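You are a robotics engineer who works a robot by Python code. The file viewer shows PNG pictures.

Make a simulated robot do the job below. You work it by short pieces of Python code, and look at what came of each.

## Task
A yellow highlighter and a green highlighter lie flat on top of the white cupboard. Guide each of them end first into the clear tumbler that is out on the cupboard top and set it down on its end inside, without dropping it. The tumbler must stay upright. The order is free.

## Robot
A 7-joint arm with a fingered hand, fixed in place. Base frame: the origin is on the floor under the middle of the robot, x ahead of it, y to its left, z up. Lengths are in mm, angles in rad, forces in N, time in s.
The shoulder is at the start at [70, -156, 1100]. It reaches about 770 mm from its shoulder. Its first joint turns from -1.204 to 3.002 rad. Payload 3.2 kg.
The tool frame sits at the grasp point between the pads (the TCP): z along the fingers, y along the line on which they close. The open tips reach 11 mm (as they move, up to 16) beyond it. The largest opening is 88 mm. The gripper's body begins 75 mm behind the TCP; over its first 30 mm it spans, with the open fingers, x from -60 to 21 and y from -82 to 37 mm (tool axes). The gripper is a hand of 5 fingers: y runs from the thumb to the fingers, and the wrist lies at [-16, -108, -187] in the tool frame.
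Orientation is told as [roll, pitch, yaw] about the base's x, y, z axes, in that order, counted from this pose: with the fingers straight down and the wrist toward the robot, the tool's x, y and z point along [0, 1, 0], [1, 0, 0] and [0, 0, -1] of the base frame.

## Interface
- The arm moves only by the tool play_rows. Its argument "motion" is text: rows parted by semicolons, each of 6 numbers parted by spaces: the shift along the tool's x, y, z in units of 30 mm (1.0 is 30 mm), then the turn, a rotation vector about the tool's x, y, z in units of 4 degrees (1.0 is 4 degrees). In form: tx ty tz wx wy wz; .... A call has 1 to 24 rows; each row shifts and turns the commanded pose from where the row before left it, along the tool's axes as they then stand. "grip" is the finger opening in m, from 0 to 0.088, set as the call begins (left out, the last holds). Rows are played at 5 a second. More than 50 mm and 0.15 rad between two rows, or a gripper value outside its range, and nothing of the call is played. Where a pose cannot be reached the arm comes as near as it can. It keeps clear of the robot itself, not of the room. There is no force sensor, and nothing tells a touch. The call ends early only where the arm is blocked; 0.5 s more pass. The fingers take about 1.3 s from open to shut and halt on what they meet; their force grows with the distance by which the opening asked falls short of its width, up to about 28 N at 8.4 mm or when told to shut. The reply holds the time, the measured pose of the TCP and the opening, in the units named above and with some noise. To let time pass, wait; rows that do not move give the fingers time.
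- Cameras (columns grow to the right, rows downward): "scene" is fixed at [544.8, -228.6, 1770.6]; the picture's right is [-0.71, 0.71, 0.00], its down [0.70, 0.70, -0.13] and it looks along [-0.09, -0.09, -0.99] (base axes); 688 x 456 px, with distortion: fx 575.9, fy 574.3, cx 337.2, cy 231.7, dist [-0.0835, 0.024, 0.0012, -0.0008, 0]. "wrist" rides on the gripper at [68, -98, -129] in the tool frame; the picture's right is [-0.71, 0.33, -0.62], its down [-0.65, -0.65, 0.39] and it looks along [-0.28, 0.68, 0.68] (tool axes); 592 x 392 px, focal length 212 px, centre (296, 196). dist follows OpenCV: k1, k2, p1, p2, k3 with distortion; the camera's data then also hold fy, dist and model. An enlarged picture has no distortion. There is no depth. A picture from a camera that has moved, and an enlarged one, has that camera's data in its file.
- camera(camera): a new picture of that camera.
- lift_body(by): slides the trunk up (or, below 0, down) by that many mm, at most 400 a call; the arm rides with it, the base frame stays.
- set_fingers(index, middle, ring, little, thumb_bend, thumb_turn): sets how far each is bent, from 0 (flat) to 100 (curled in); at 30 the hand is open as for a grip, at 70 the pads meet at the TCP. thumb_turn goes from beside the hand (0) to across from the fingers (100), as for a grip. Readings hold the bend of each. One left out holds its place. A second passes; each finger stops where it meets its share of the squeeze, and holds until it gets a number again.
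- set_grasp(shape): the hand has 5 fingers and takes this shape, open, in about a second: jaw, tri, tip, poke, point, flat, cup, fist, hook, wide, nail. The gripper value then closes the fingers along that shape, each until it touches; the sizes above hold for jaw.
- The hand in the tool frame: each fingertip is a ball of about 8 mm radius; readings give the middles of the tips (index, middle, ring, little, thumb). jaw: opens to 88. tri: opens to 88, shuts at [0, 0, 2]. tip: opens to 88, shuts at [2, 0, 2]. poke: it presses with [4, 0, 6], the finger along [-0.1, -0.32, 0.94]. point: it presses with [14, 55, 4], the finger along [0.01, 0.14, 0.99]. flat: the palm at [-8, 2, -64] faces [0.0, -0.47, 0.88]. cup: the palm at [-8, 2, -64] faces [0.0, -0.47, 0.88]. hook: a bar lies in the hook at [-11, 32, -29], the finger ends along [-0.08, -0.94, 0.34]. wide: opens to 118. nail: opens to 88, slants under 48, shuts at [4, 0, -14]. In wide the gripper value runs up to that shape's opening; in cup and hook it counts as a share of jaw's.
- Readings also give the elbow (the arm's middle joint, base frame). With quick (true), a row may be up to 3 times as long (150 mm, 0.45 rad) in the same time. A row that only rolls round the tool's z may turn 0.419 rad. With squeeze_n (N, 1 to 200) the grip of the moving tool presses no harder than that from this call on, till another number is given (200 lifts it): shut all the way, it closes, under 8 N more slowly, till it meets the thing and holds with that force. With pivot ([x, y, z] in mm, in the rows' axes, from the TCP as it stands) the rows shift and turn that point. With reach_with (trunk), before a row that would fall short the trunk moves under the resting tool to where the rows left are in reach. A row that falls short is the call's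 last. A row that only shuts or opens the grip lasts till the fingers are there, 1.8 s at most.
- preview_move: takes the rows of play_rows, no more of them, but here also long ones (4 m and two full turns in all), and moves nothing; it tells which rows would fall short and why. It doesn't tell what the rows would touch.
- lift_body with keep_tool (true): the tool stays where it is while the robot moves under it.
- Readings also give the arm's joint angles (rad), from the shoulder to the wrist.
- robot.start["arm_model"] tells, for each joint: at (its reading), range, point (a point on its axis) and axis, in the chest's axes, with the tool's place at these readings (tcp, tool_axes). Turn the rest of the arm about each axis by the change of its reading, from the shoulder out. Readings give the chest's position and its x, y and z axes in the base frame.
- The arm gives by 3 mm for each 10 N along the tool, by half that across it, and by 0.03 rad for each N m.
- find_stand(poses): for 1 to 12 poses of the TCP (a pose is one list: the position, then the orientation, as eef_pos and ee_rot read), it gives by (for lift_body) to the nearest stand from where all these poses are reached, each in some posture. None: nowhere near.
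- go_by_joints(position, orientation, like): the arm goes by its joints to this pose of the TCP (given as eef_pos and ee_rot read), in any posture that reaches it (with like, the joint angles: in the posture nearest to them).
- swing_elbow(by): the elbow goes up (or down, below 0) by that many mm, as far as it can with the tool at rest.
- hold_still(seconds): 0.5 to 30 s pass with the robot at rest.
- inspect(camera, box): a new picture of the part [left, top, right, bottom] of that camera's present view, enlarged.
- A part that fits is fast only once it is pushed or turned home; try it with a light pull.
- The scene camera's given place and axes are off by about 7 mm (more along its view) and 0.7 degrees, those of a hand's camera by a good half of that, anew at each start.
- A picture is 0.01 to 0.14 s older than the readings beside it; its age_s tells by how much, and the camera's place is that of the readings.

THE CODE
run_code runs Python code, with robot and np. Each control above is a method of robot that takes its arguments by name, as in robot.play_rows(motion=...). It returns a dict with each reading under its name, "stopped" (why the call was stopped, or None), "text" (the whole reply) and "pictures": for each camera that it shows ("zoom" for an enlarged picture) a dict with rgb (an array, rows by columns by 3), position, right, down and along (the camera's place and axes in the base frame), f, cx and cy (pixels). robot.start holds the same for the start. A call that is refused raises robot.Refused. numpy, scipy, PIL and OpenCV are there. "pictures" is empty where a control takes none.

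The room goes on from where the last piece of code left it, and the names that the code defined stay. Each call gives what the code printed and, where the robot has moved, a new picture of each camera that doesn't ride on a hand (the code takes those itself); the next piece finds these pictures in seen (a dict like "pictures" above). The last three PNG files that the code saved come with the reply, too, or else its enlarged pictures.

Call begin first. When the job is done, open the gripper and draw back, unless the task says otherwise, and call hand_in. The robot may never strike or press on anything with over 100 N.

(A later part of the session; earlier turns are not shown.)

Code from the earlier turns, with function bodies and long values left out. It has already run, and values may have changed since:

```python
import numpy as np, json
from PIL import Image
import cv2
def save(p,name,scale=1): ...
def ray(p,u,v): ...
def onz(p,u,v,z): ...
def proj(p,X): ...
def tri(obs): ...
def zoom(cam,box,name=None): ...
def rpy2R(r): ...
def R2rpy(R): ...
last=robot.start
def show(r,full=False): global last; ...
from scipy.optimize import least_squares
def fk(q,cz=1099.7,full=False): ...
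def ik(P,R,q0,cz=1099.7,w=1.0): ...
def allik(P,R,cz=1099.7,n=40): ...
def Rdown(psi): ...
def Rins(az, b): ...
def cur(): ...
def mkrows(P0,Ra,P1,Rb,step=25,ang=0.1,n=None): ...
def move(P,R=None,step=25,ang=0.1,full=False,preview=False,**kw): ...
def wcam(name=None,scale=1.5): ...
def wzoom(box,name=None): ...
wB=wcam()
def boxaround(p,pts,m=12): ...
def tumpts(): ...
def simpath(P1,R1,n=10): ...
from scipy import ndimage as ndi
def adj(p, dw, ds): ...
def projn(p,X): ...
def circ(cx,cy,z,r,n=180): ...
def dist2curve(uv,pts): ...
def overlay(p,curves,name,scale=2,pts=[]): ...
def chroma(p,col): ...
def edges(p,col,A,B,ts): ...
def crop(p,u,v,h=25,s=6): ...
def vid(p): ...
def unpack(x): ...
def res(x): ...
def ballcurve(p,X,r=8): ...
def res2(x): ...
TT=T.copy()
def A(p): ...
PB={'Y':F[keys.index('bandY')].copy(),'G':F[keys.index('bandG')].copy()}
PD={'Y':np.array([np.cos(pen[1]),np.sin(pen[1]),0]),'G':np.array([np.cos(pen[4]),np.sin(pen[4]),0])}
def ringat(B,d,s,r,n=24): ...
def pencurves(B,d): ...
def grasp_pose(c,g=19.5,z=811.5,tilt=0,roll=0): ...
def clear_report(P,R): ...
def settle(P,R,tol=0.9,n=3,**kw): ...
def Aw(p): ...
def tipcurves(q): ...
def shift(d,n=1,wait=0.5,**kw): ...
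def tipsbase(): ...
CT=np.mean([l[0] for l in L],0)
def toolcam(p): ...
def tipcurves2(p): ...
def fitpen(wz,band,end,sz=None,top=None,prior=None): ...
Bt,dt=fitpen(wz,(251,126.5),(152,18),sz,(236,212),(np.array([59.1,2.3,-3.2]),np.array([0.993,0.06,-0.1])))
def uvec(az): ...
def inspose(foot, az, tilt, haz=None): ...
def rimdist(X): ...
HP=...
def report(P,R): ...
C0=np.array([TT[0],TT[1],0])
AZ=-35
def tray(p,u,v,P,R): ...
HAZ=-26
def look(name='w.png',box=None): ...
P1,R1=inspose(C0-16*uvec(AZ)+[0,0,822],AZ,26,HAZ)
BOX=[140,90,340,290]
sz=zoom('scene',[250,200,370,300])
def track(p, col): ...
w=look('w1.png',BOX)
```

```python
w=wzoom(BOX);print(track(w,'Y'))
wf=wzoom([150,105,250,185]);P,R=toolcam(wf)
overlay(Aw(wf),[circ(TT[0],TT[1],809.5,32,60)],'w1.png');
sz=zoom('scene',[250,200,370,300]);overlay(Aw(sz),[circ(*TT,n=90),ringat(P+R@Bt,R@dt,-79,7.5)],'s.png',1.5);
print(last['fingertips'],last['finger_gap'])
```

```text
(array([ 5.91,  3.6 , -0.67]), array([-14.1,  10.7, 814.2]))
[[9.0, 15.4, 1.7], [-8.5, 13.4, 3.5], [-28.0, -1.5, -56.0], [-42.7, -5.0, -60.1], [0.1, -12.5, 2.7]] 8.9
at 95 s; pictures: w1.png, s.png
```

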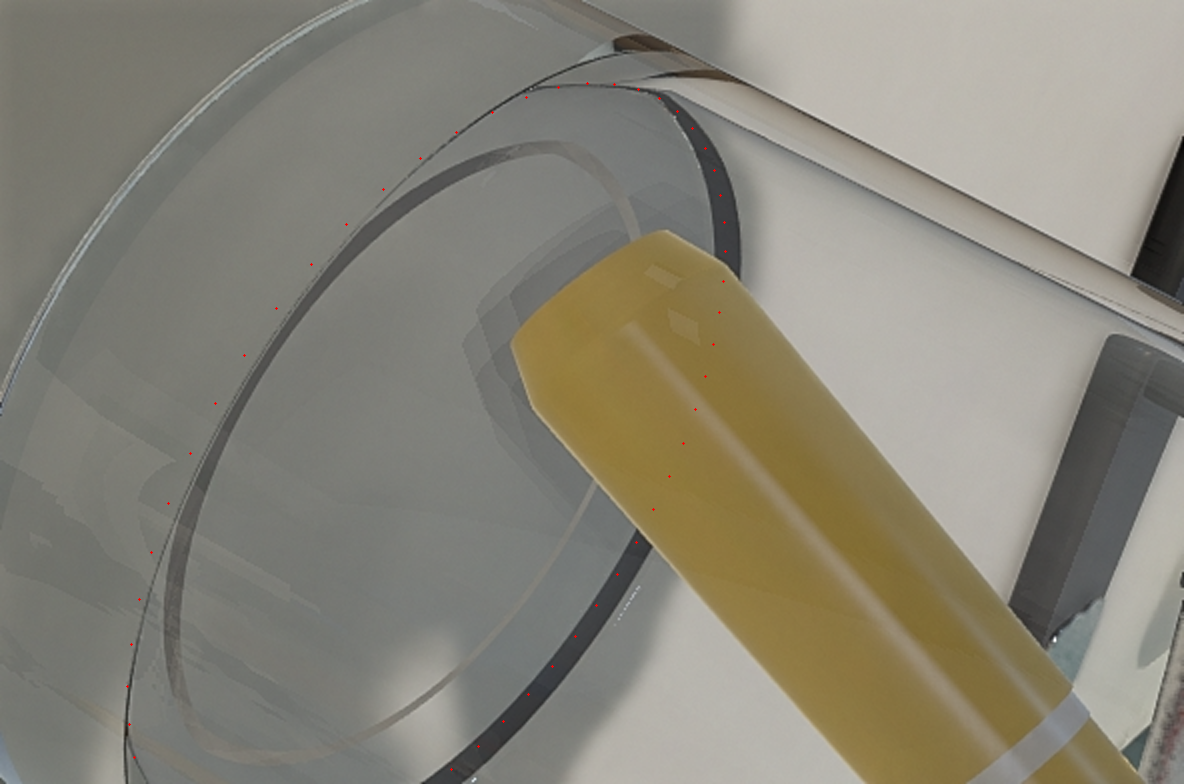

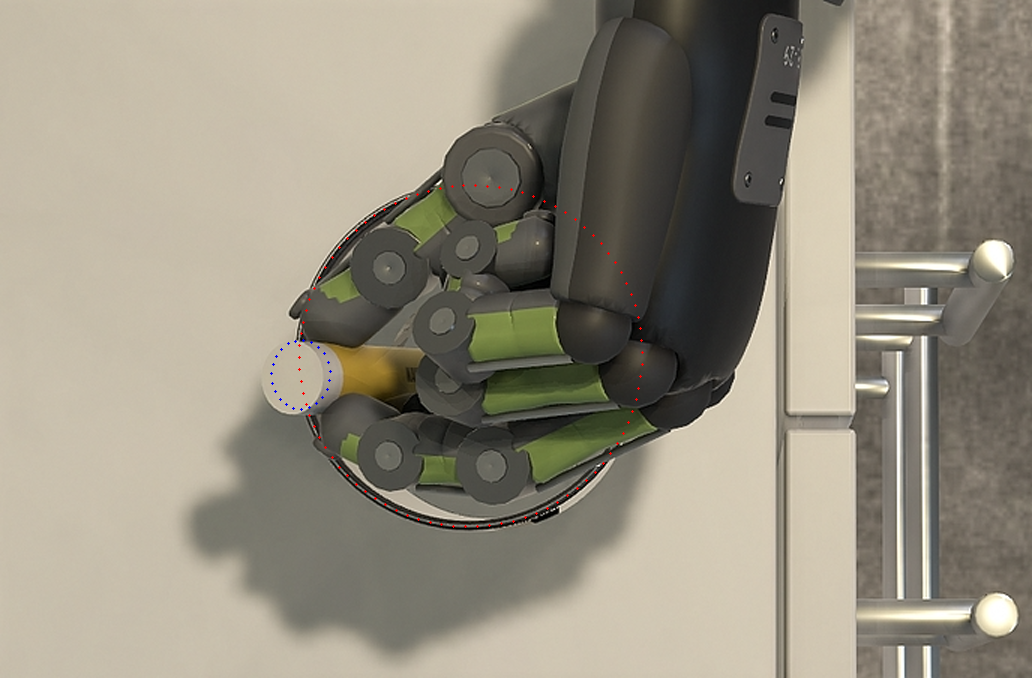

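```python
seq=[]
def snap(col='Y'):
    w=wzoom(BOX);t=track(w,col);print('  ',t);P,R=toolcam(w);B=P+R@Bt;d=R@dt
    im=overlay(Aw(w),[ringat(B,d,0,8.3),ringat(B,d,43.5,6.3)],None,2)[80:640,300:900].copy()
    cv2.putText(im,str(t[1][2]),(10,30),0,1,(255,0,0),2);seq.append(im);return w
snap()
shift([0,0,2],1);snap()
shift([0,0,2],1);snap()
Image.fromarray(np.hstack(seq)).save('seq.png')
```

```text
(array([ 5.92,  3.58, -0.69]), array([-14.1,  10.7, 814.2]))
t 95.0 pos [550.0, -343.3, 909.9] rot [-1.251, -0.008, 1.12] gap 8.8 stopped None
t 95.5 pos [550.2, -343.3, 910.1] rot [-1.251, -0.008, 1.12] gap 8.4 stopped None
   (array([2.89, 1.45, 0.04]), array([-14.1,   9.5, 816.2]))
t 96.1 pos [549.9, -342.4, 913.5] rot [-1.251, -0.008, 1.12] gap 8.3 stopped None
t 96.6 pos [550.0, -342.4, 913.5] rot [-1.251, -0.008, 1.12] gap 8.3 stopped None
   (array([ 0.7 , -0.13, -0.31]), array([-13.9,   9.7, 818.1]))
at 97 s; pictures: scene, seq.png
```

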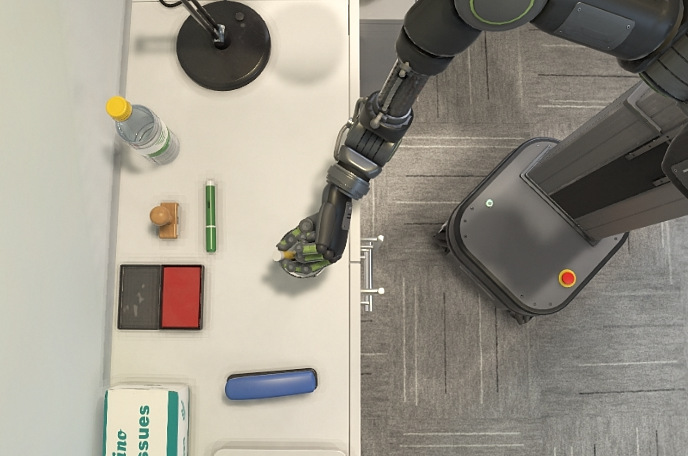

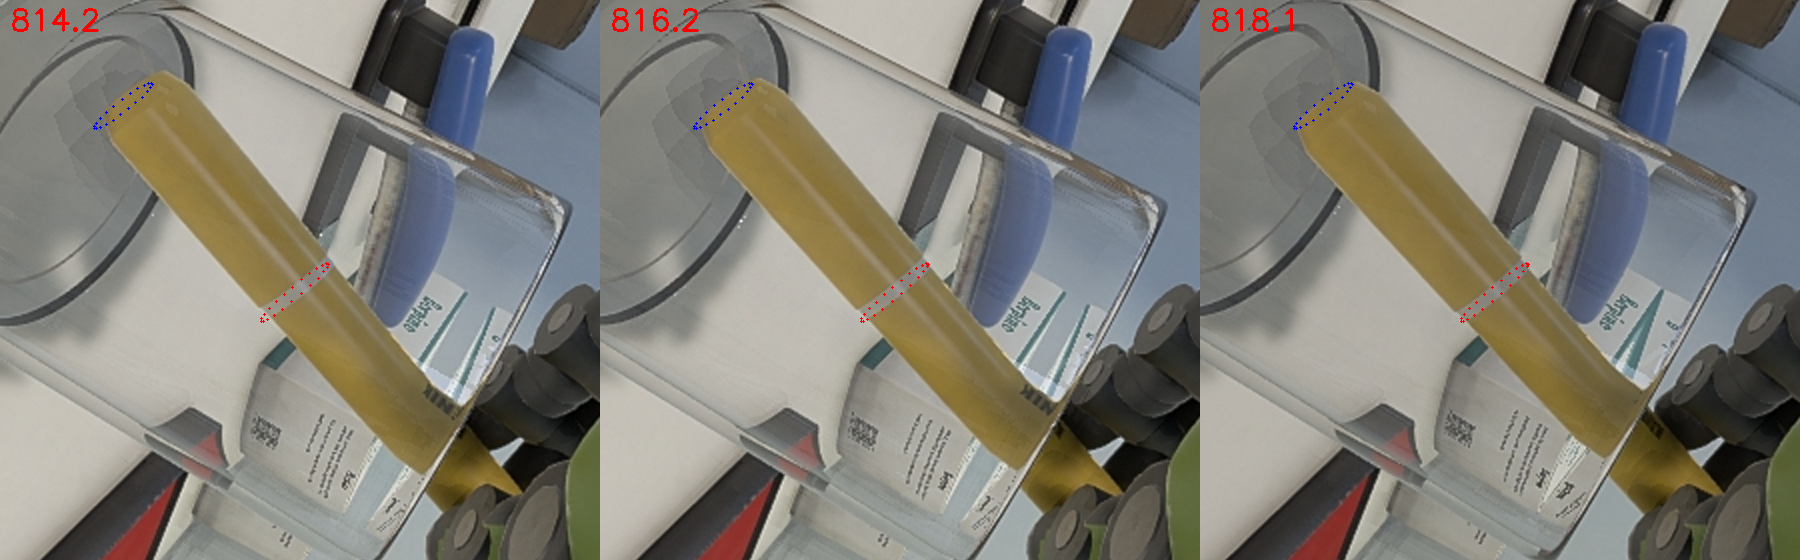

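```python
seq=[];ss_=[]
def stop_():
    p=zoom('scene',[262,225,342,285]);ss_.append(p);return p
snap();stop_()
for i in range(3):
    shift([0,0,-1.8],1);snap();stop_()
Image.fromarray(np.vstack([np.hstack(seq[:2]),np.hstack(seq[2:])])).save('seq.png')
Image.fromarray(np.vstack([np.hstack([p['rgb'] for p in ss_[:2]]),np.hstack([p['rgb'] for p in ss_[2:]])])).save('ss.png')
```

```text
(array([ 0.71, -0.11, -0.32]), array([-13.9,   9.7, 818.1]))
t 97.1 pos [550.5, -343.5, 910.6] rot [-1.251, -0.008, 1.12] gap 8.3 stopped None
t 97.6 pos [550.5, -343.6, 910.7] rot [-1.251, -0.008, 1.12] gap 8.3 stopped None
   (array([ 0.71, -0.17, -0.28]), array([-13.5,   9.6, 817. ]))
t 98.2 pos [553.1, -342.9, 908.2] rot [-1.251, -0.009, 1.119] gap 8.3 stopped None
t 98.7 pos [552.6, -343.2, 908.1] rot [-1.25, -0.007, 1.119] gap 8.3 stopped None
   (array([ 6.76,  4.19, -1.35]), array([-14.5,  10.6, 814. ]))
t 99.3 pos [550.1, -343.8, 907.2] rot [-1.25, -0.007, 1.119] gap 8.3 stopped None
t 99.8 pos [549.8, -344.0, 907.4] rot [-1.25, -0.007, 1.119] gap 8.3 stopped None
   (array([12.92,  8.98, -2.3 ]), array([-14.6,  10.4, 812.6]))
at 100 s; pictures: scene, seq.png, ss.png
```

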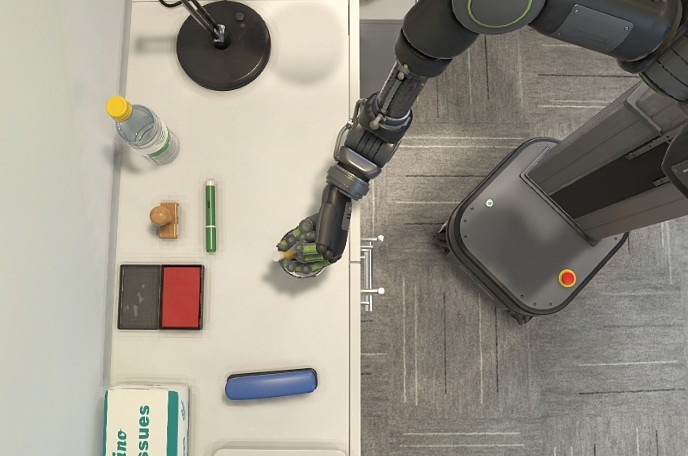

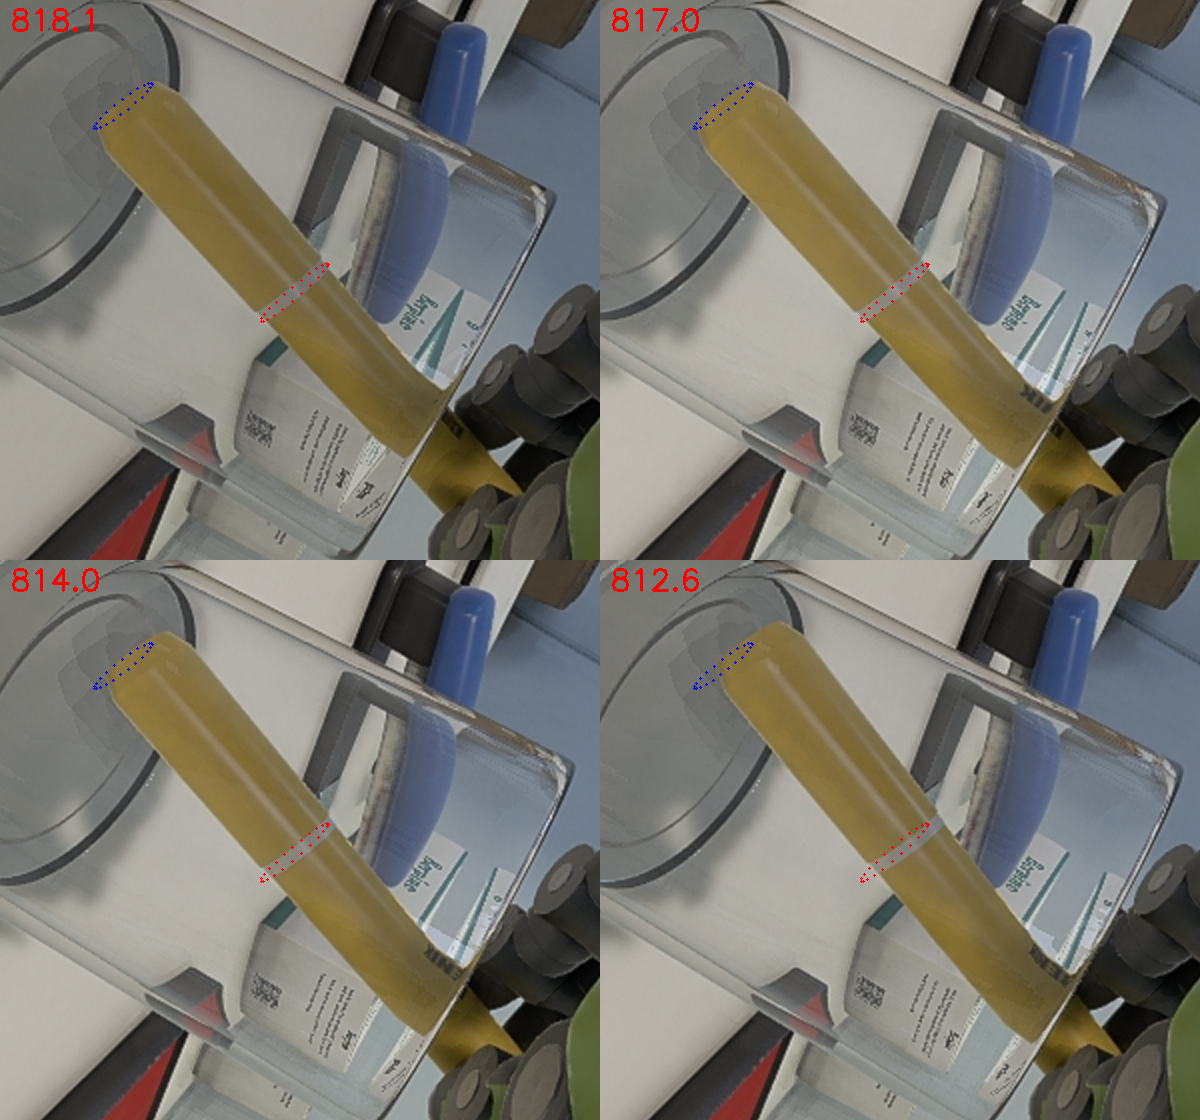

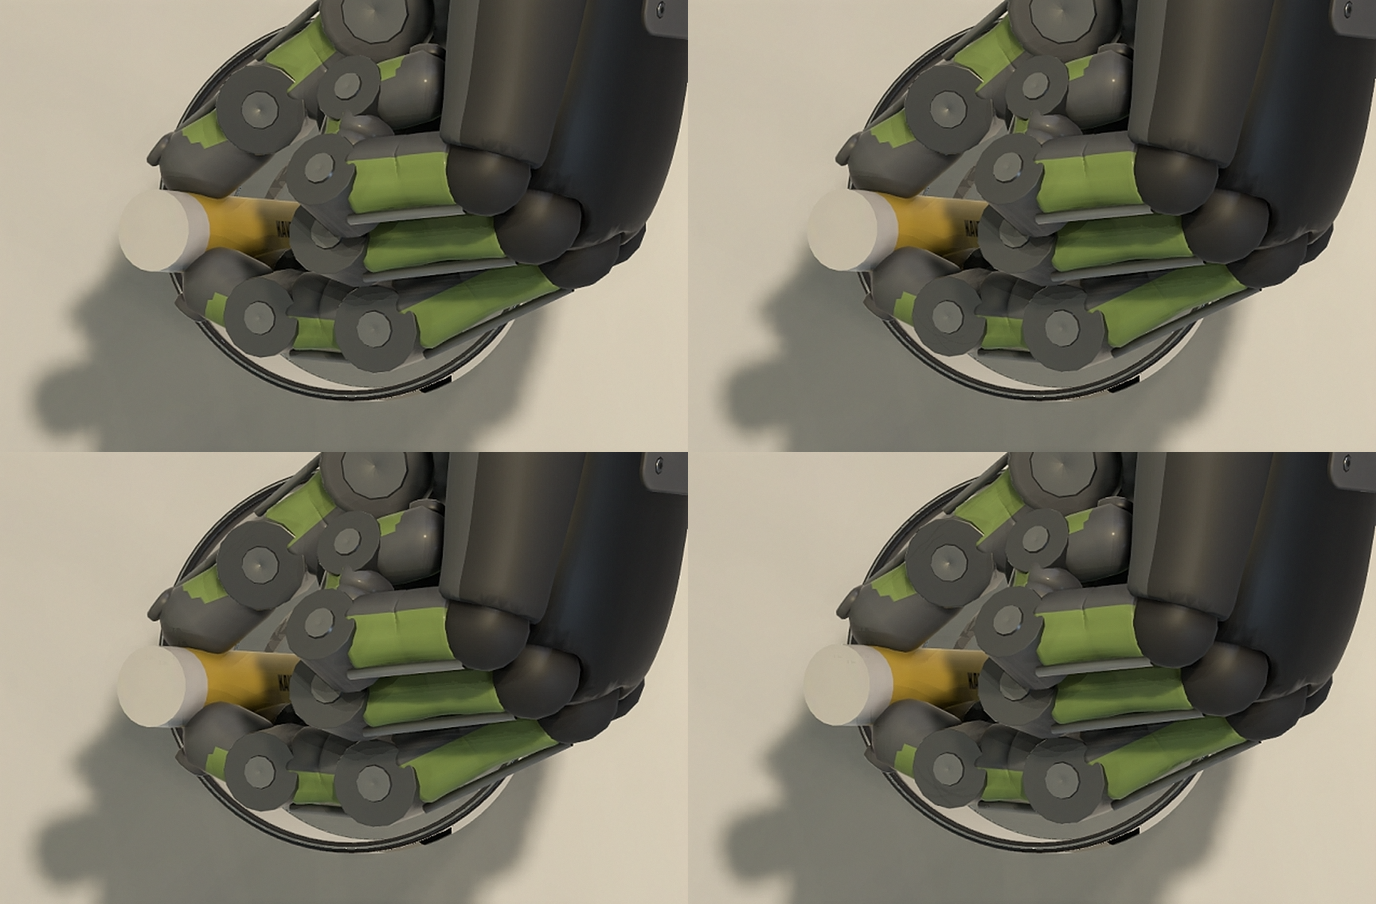

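```python
seq=[];ss_=[]
show(robot.play_rows(motion='0 0 0 0 0 0;0 0 0 0 0 0;0 0 0 0 0 0',squeeze_n=1.5));snap();stop_()
show(robot.play_rows(motion='0 0 0 0 0 0;0 0 0 0 0 0',grip=0.021),True);show(robot.hold_still(seconds=0.8));w=snap();stop_()
Image.fromarray(np.hstack(seq)).save('seq.png')
Image.fromarray(np.hstack([p['rgb'] for p in ss_])).save('ss.png')
```

```text
t 101.6 pos [550.3, -343.9, 907.7] rot [-1.251, -0.008, 1.119] gap 4.0 stopped None
   (array([ 3.85, -1.13, -3.57]), array([-13.7,   9. , 813.3]))
t 103.0 pos [550.5, -344.6, 907.3] rot [-1.251, -0.007, 1.12] gap 21.5 stopped None
 bend [61.0, 60.0, 95.0, 97.0, 61.0, 100.0] 
 tips [[9.5, 18.4, 2.3], [-9.8, 18.3, 2.8], [-27.7, -3.8, -48.4], [-42.2, -6.7, -52.5], [-0.6, -19.2, 2.5]] 
 q [2.22, 0.887, -0.161, 1.737, -1.147, 0.904, -1.292] elbow [206.9, -350.9, 1250.0] chest [0.8, -1.3, 1180.1]
t 103.8 pos [550.5, -344.6, 907.4] rot [-1.251, -0.007, 1.12] gap 21.6 stopped None
   (array([-0.29, -3.21, -4.29]), array([-13.4,   8.8, 812.6]))
at 104 s; pictures: scene, seq.png, ss.png
```

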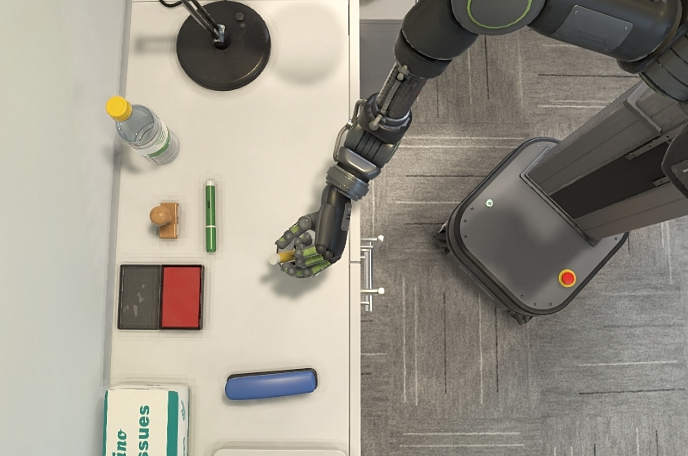

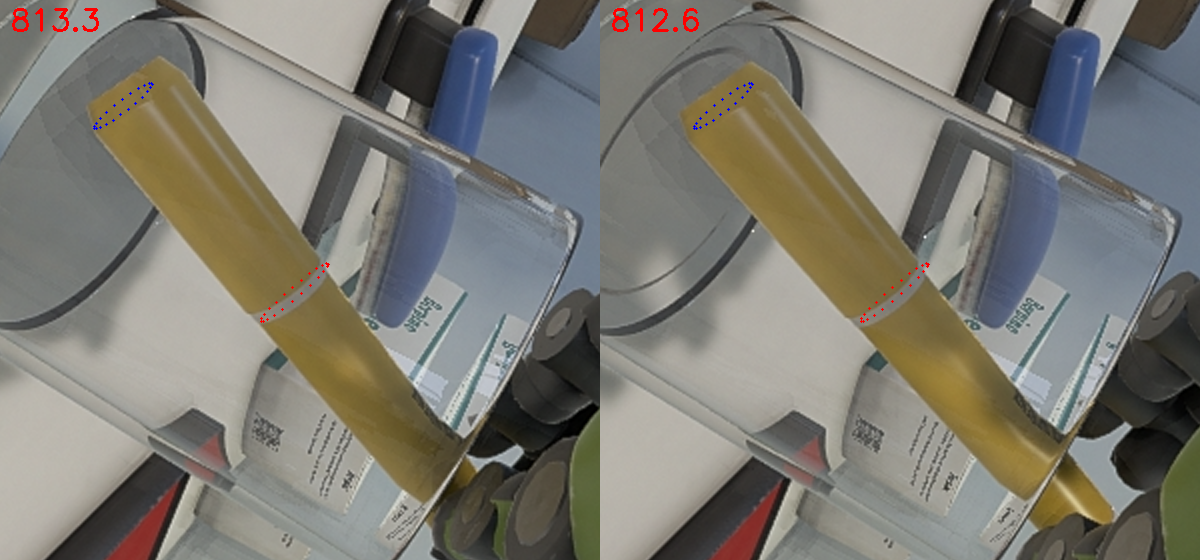

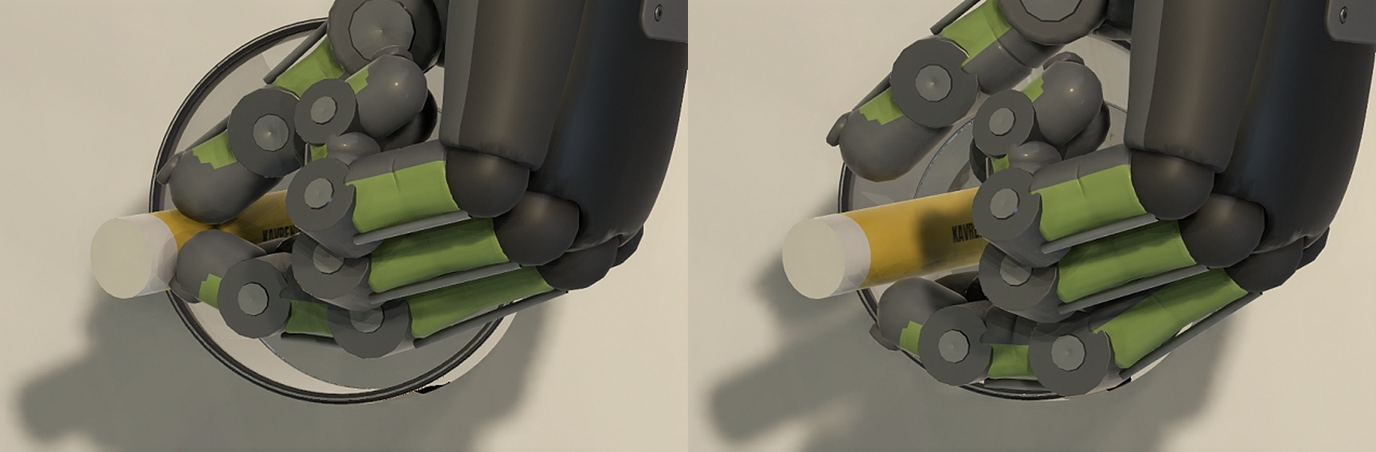

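```python
P,R=cur()
shift(-12*R[:,2]+[0,0,8],3,wait=0)
shift(-15*R[:,2]+[0,0,35],4,wait=0,grip=0.032)
P,R=cur()
move([480,-300,975],R,step=12);show(robot.hold_still(seconds=0.5))
w=wcam();wT=wzoom(boxaround(Aw(w),[np.array(p)+[9,-4,0] for p in tumpts()]+[np.array([575,-355,925.])],12))
sT=zoom('scene',[255,205,375,295])
overlay(Aw(wT),[circ(*TT,n=90)],'w1.png');overlay(Aw(sT),[circ(*TT,n=90)],'s.png');
```

```text
t 104.8 pos [541.6, -339.0, 919.6] rot [-1.251, -0.007, 1.12] gap 21.6 stopped None
t 105.9 pos [528.6, -333.4, 958.8] rot [-1.251, -0.007, 1.12] gap 28.9 stopped None
t 107.5 pos [479.9, -298.9, 973.5] rot [-1.249, -0.008, 1.119] gap 28.9 stopped None
  err [-0.1  1.1 -1.5] [ 0.1   0.08 -0.06]
t 108.0 pos [480.2, -299.2, 973.5] rot [-1.249, -0.008, 1.119] gap 28.9 stopped None
at 108 s; pictures: scene, w1.png, s.png
```

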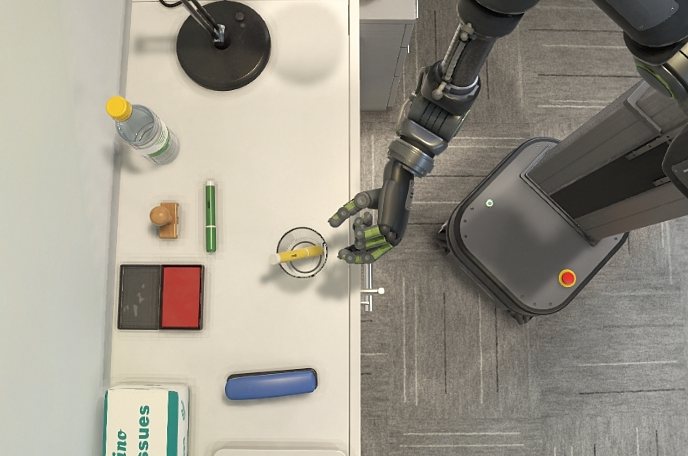

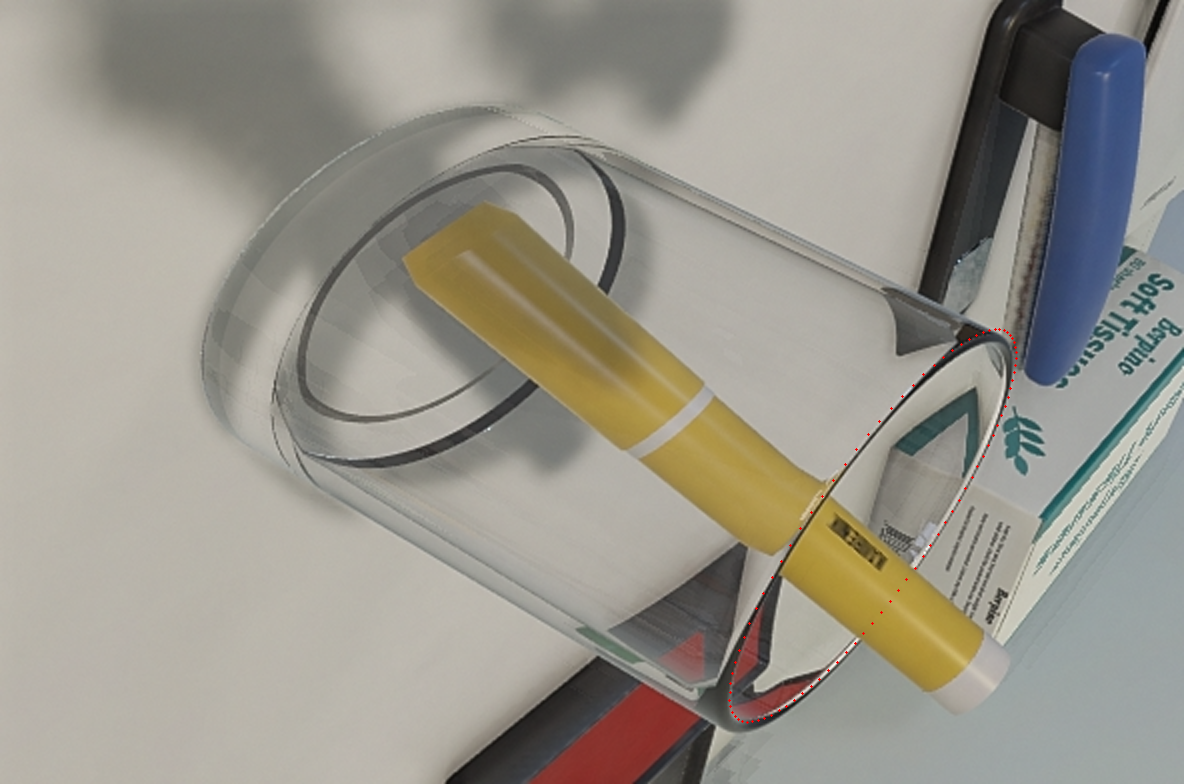

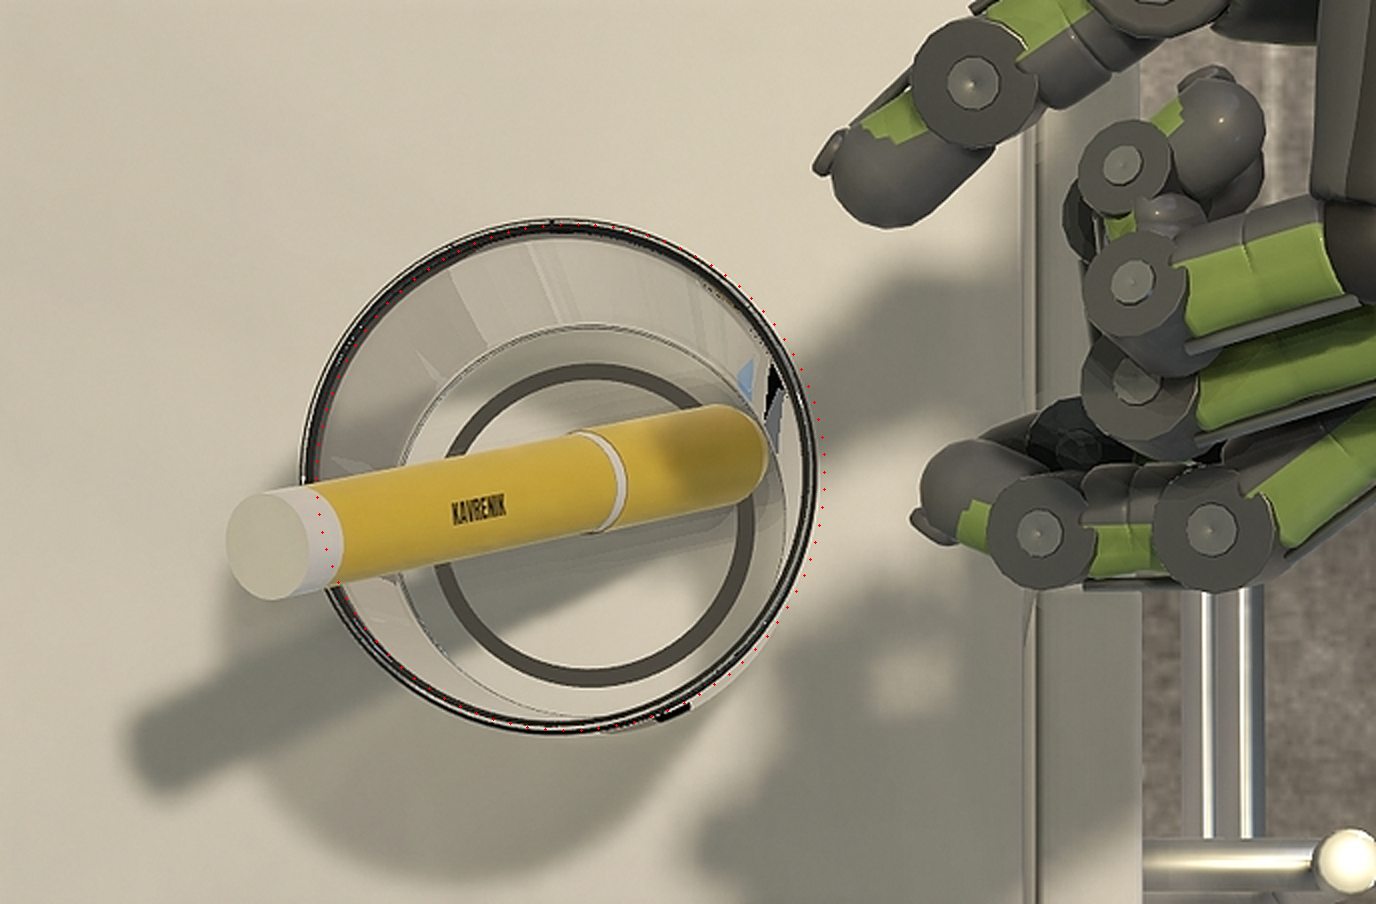

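```python
f=lambda y:dist2curve(projn(Aw(sT),circ(y[0],y[1],TT[2],TT[3])),np.array([(308,476),(560,227),(809,476),(560,727),(382,300),(737,653)])/2.)
r_=least_squares(f,TT[:2]);print('tumbler',r_.x,r_.x-TT[:2],r_.fun.round(1));TT[:2]=r_.x;C0=np.array([TT[0],TT[1],0])
Yt,e1=tri([(Aw(sT),134,272.5),(Aw(wT),492,345)]);Yb,e2=tri([(Aw(sT),297,241),(Aw(wT),335.5,211.5)])
yd=(Yt-Yb)/np.linalg.norm(Yt-Yb);Yf=Yt-122.5*yd
print('top',Yt-C0,e1,'band',Yb-C0,e2,np.linalg.norm(Yt-Yb),'foot',Yf-C0,'tilt',np.degrees(np.arccos(yd[2])),'az',np.degrees(np.arctan2(yd[1],yd[0])))
# bottle: base and cap from the first scene picture and a wrist picture
s0=Aw(robot.start['pictures']['scene'])
cap,e=tri([(s0,119,108),(Aw(wB),416,152)]);print('bottle cap',cap,e)
for tl,ro in ((0,0),(-4,0)):
    Pg,Rg=grasp_pose('G',g=19.5,tilt=tl,roll=ro,z=811.5);print(Pg,'bottle in tool',Rg.T@(np.r_[cap[:2],880]-Pg),'stamp knob',Rg.T@(np.array([653.6,-539.5,863])-Pg),'cam',Pg+Rg@CT,'yellow top',Yt,'tumbler in tool',Rg.T@(np.r_[TT[:3]]-Pg))
```

```text
tumbler [ 532.3   -331.473] [ 1.309 -1.263] [-1.7 -1.5 -1.8 -1.6 -1.1 -0.9]
top [ 38.315 -20.805 916.629] [0.8, 0.8] band [ -4.121  -0.956 851.376] [0.9, 0.9] 80.32832817231923 foot [-26.399   9.464 817.119] tilt 35.676564629085796 az -25.06744321276881
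bottle cap [ 575.526 -644.443 1009.032] [0.6, 0.6]
[ 569.919 -526.551  811.5  ] bottle in tool [-83.481  83.431 -68.5  ] stamp knob [ 46.691  70.641 -51.5  ] cam [ 543.117 -410.507  940.664] yellow top [ 570.614 -352.278  916.629] tumbler in tool [ 119.079 -159.03   -79.896]
[ 570.06  -526.396  811.493] bottle in tool [-88.266  83.431 -62.502] stamp knob [ 42.776  70.641 -54.624] cam [ 549.206 -403.806  935.608] yellow top [ 570.614 -352.278  916.629] tumbler in tool [ 113.007 -159.03   -88.   ]
at 108 s; pictures: none, as the robot has not moved
```

```python
Pg,Rg=grasp_pose('G',g=19.0,tilt=-3,roll=0,z=811.5)
P,R=cur()
move([510,-330,1010],R,step=15)
simpath([530,-440,1000],Rg,6)
move([530,-440,1000],Rg,preview=True)
```

```text
t 109.2 pos [511.0, -329.0, 1012.5] rot [-1.246, -0.007, 1.118] gap 28.9 stopped None
  err [1.  1.  2.5] [ 0.02  0.18 -0.06]
[ 2.75  0.55 -0.51  2.15 -0.8   0.88 -1.04] 0.0 elb [ 172. -296. 1358.] wr [ 315. -333. 1093.] cam [ 341. -321.  994.] pen [ 489. -304.  915.]
[ 2.76  0.52 -0.45  2.14 -0.46  0.76 -0.96] 0.0 elb [ 171. -289. 1363.] wr [ 330. -320. 1106.] cam [ 357. -294. 1011.] pen [ 504. -297.  926.]
[ 2.74  0.45 -0.4   2.08 -0.12  0.6  -0.87] 0.0 elb [ 179. -272. 1370.] wr [ 354. -315. 1125.] cam [ 386. -276. 1035.] pen [ 525. -298.  942.]
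[ 2.68  0.32 -0.4   1.96  0.23  0.38 -0.75] 0.0 elb [ 197. -244. 1374.] wr [ 383. -321. 1147.] cam [ 423. -273. 1065.] pen [ 550. -308.  960.]
[ 2.54  0.14 -0.5   1.78  0.5   0.06 -0.52] 0.0 elb [ 229. -203. 1365.] wr [ 415. -340. 1168.] cam [ 465. -287. 1097.] pen [ 577. -329.  977.]
[ 2.36  0.05 -0.66  1.55  0.58 -0.32 -0.18] 0.0 elb [ 260. -185. 1338.] wr [ 446. -372. 1187.] cam [ 508. -319. 1125.] pen [ 602. -360.  991.]
every row is in reach
fingertips at the last pose, as now bent (base frame): [[550.0, -449.0, 995.0], [539.0, -465.0, 995.0], [508.0, -457.0, 1047.0], [497.0, -465.0, 1053.0], [511.0, -425.0, 996.0]]
at 109 s; pictures: scene
```

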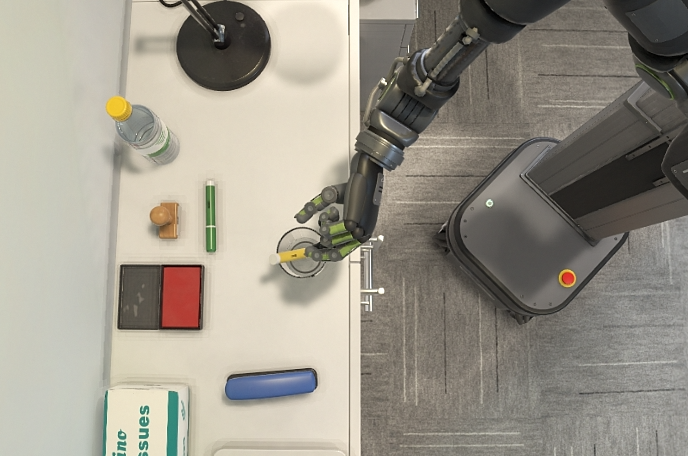

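```python
move([570,-350,1010],Rdown(-68),ang=0.08,full=True)
show(robot.lift_body(by=-90,keep_tool=True),True)
move([555,-500,950],Rg,preview=True)
move([560,-460,1000],Rg,step=20,ang=0.08)
move(Pg+[0,0,110],Rg,step=15,full=True,grip=0.031)
w=wcam('w.png',2)
```

```text
t 117.3 pos [568.1, -350.9, 1009.7] rot [0.0, 0.001, -1.19] gap 29.0 stopped None
 bend [57.0, 55.0, 95.0, 97.0, 56.0, 100.0] 
 tips [[9.4, 19.9, 2.2], [-9.8, 24.2, 4.1], [-28.8, -4.2, -47.3], [-42.2, -6.7, -52.5], [0.1, -24.1, 2.2]] 
 q [2.389, 0.602, 0.298, 1.438, 1.686, 1.089, -1.426] elbow [233.4, -288.8, 1314.6] chest [1.0, -2.3, 1180.1]
  err [-1.9 -0.9 -0.3] [ 0.05  0.02 -0.18]
t 119.3 pos [568.0, -350.9, 1010.0] rot [0.0, 0.003, -1.19] gap 29.0 stopped None
 bend [57.0, 55.0, 95.0, 97.0, 56.0, 100.0] 
 tips [[9.4, 19.9, 2.2], [-9.8, 24.2, 4.1], [-28.8, -4.2, -47.3], [-42.2, -6.7, -52.5], [0.1, -24.1, 2.2]] 
 q [2.531, 0.593, 0.346, 1.356, 1.78, 1.251, -1.606] elbow [213.0, -287.7, 1245.5] chest [0.5, -1.6, 1088.8]
every row is in reach
fingertips at the last pose, as now bent (base frame): [[576.0, -508.0, 946.0], [566.0, -524.0, 946.0], [535.0, -517.0, 998.0], [523.0, -525.0, 1004.0], [537.0, -485.0, 947.0]]
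t 121.2 pos [558.7, -458.9, 1000.8] rot [-0.051, -0.001, -0.733] gap 29.0 stopped None
  err [-1.3  1.1  0.8] [ 0.02 -0.09  0.26]
t 123.1 pos [570.6, -527.5, 921.6] rot [-0.051, -0.005, -0.744] gap 29.0 stopped None
 bend [57.0, 55.0, 95.0, 97.0, 56.0, 100.0] 
 tips [[9.4, 19.9, 2.2], [-9.8, 24.2, 4.1], [-28.8, -4.2, -47.3], [-42.2, -6.7, -52.5], [0.1, -24.1, 2.2]] 
 q [2.246, 0.951, 0.389, 0.976, 1.792, 0.799, -2.478] elbow [208.0, -350.2, 1162.8] chest [0.8, -3.6, 1088.3]
  err [ 0.9 -0.7  0.1] [-0.14 -0.26 -0.37]
at 123 s; pictures: scene, w.png
```

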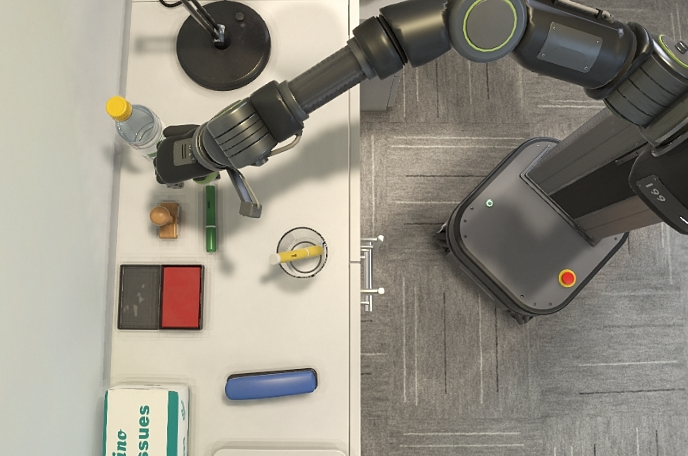

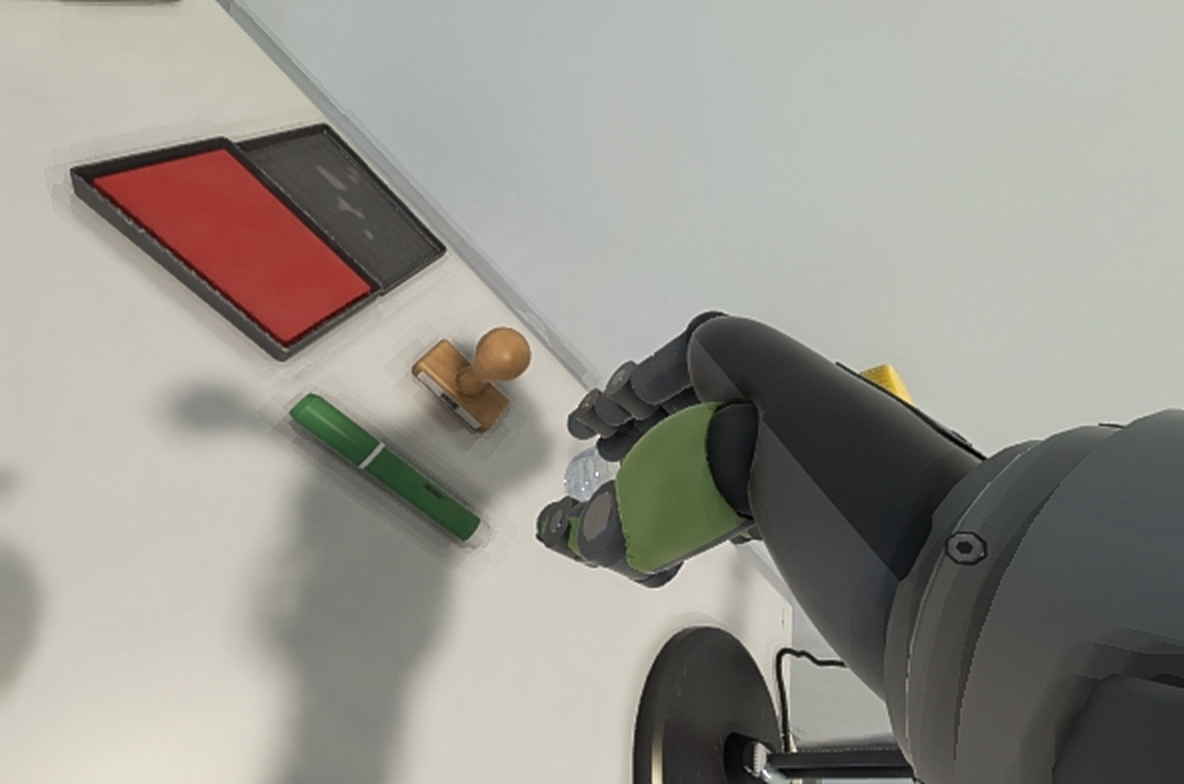

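```python
move(Pg,Rg,preview=True)
move(Pg+[0,0,35],Rg,step=10,full=True);show(robot.hold_still(seconds=0.5))
wz=wzoom([150,150,350,310]);q=Aw(wz);print(toolcam(wz)[0]-Pg)
overlay(q,pencurves(PB['G'],PD['G'])+tipcurves2(wz),'o.png')
sz=zoom('scene',[100,90,340,290],'s.png')
```

```text
every row is in reach
fingertips at the last pose, as now bent (base frame): [[591.0, -536.0, 807.0], [580.0, -552.0, 807.0], [549.0, -545.0, 859.0], [538.0, -553.0, 866.0], [551.0, -512.0, 808.0]]
t 125.2 pos [570.0, -528.1, 844.6] rot [-0.054, -0.002, -0.735] gap 29.0 stopped None
 bend [57.0, 55.0, 95.0, 97.0, 56.0, 100.0] 
 tips [[9.4, 19.9, 2.2], [-9.8, 24.2, 4.1], [-28.8, -4.2, -47.3], [-42.2, -6.7, -52.5], [0.1, -24.1, 2.2]] 
 q [2.044, 0.948, 0.405, 0.953, 1.789, 0.637, -2.41] elbow [218.0, -351.8, 1133.6] chest [0.7, -3.6, 1088.3]
  err [ 0.3 -1.3 -1.9] [-0.15 -0.02  0.15]
t 125.7 pos [570.0, -528.4, 844.4] rot [-0.054, -0.002, -0.735] gap 29.0 stopped None
[ 0.006 -2.163 32.766]
at 126 s; pictures: scene, o.png, s.png
```

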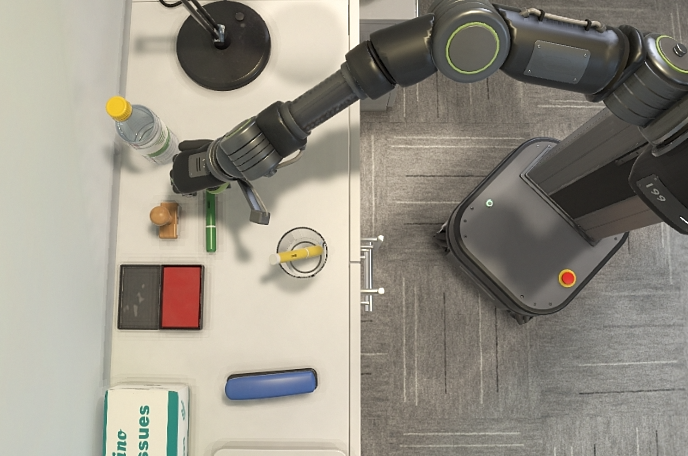

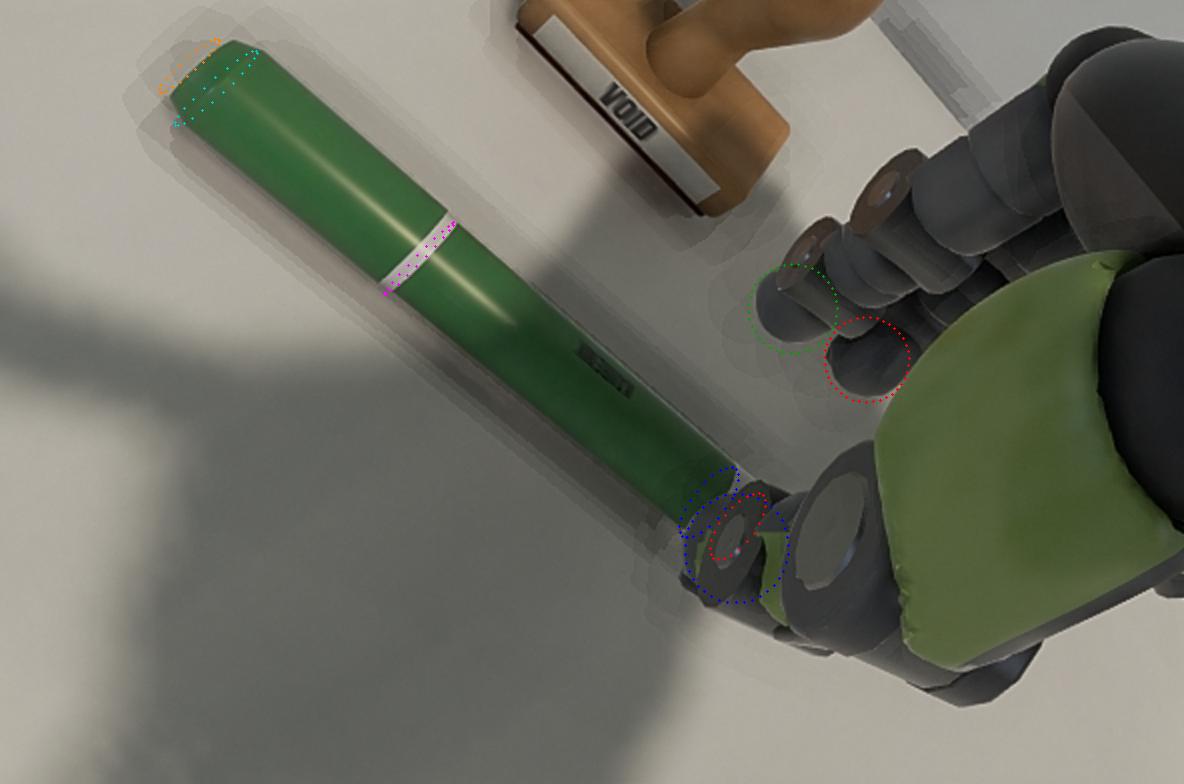

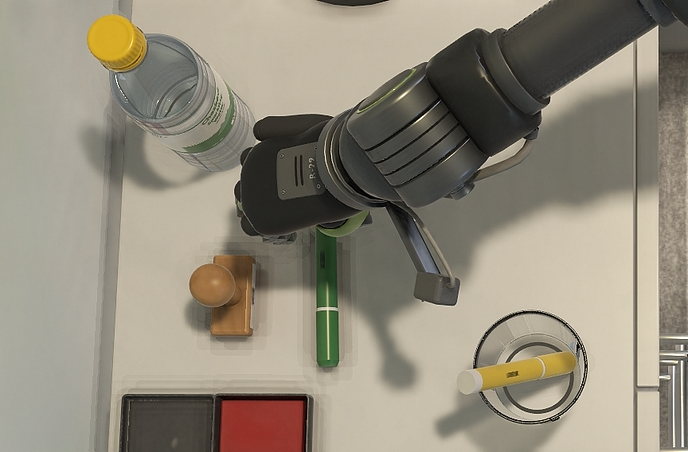

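```python
def pcam(): return toolcam(wcam())
P,R=pcam();shift(Pg+[0,0,6]-P,5)
P,R=pcam();print(P-Pg)
d=Pg+[0,0,2]-P;d[:2]*=0.7;shift(d,2,grip=0.025)
P,R=pcam();print(P-Pg,last['fingertips'],'\n',np.array([P+R@last['fingertips'][i] for i in (0,1,4)]))
shift([0,0,-1.5],1)
P,R=pcam();print(P-Pg,last['fingertips'],'\n',np.array([P+R@last['fingertips'][i] for i in (0,1,4)]))
wz=wzoom([170,130,350,300]);overlay(Aw(wz),pencurves(PB['G'],PD['G'])+tipcurves2(wz),'o.png');
```

```text
t 127.2 pos [568.0, -526.3, 818.3] rot [-0.054, -0.002, -0.735] gap 29.0 stopped None
t 127.7 pos [567.5, -525.9, 817.9] rot [-0.054, -0.002, -0.735] gap 29.0 stopped None
[0.156 1.546 6.206]
t 128.5 pos [570.0, -526.8, 814.6] rot [-0.054, -0.002, -0.735] gap 24.1 stopped None
t 129.0 pos [570.0, -526.8, 814.7] rot [-0.054, -0.002, -0.735] gap 23.7 stopped None
[ 0.055 -0.29   1.772] [[9.6, 19.3, 3.2], [-10.2, 20.7, 3.3], [-28.8, -4.2, -47.3], [-42.2, -6.7, -52.5], [0.2, -20.8, 3.0]] 
 [[ 590.379 -533.049  809.583]
 [ 578.15  -548.658  810.476]
 [ 554.349 -513.106  810.269]]
t 129.4 pos [569.6, -526.5, 813.4] rot [-0.054, -0.002, -0.735] gap 23.7 stopped None
t 129.9 pos [569.8, -526.8, 813.0] rot [-0.054, -0.002, -0.735] gap 23.7 stopped None
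[0.818 0.241 1.66 ] [[9.6, 19.3, 3.2], [-10.2, 20.7, 3.3], [-28.8, -4.2, -47.3], [-42.2, -6.7, -52.5], [0.2, -20.8, 3.0]] 
 [[ 591.151 -532.5    809.487]
 [ 578.94  -548.123  810.416]
 [ 555.095 -512.601  810.123]]
at 130 s; pictures: scene, o.png
```

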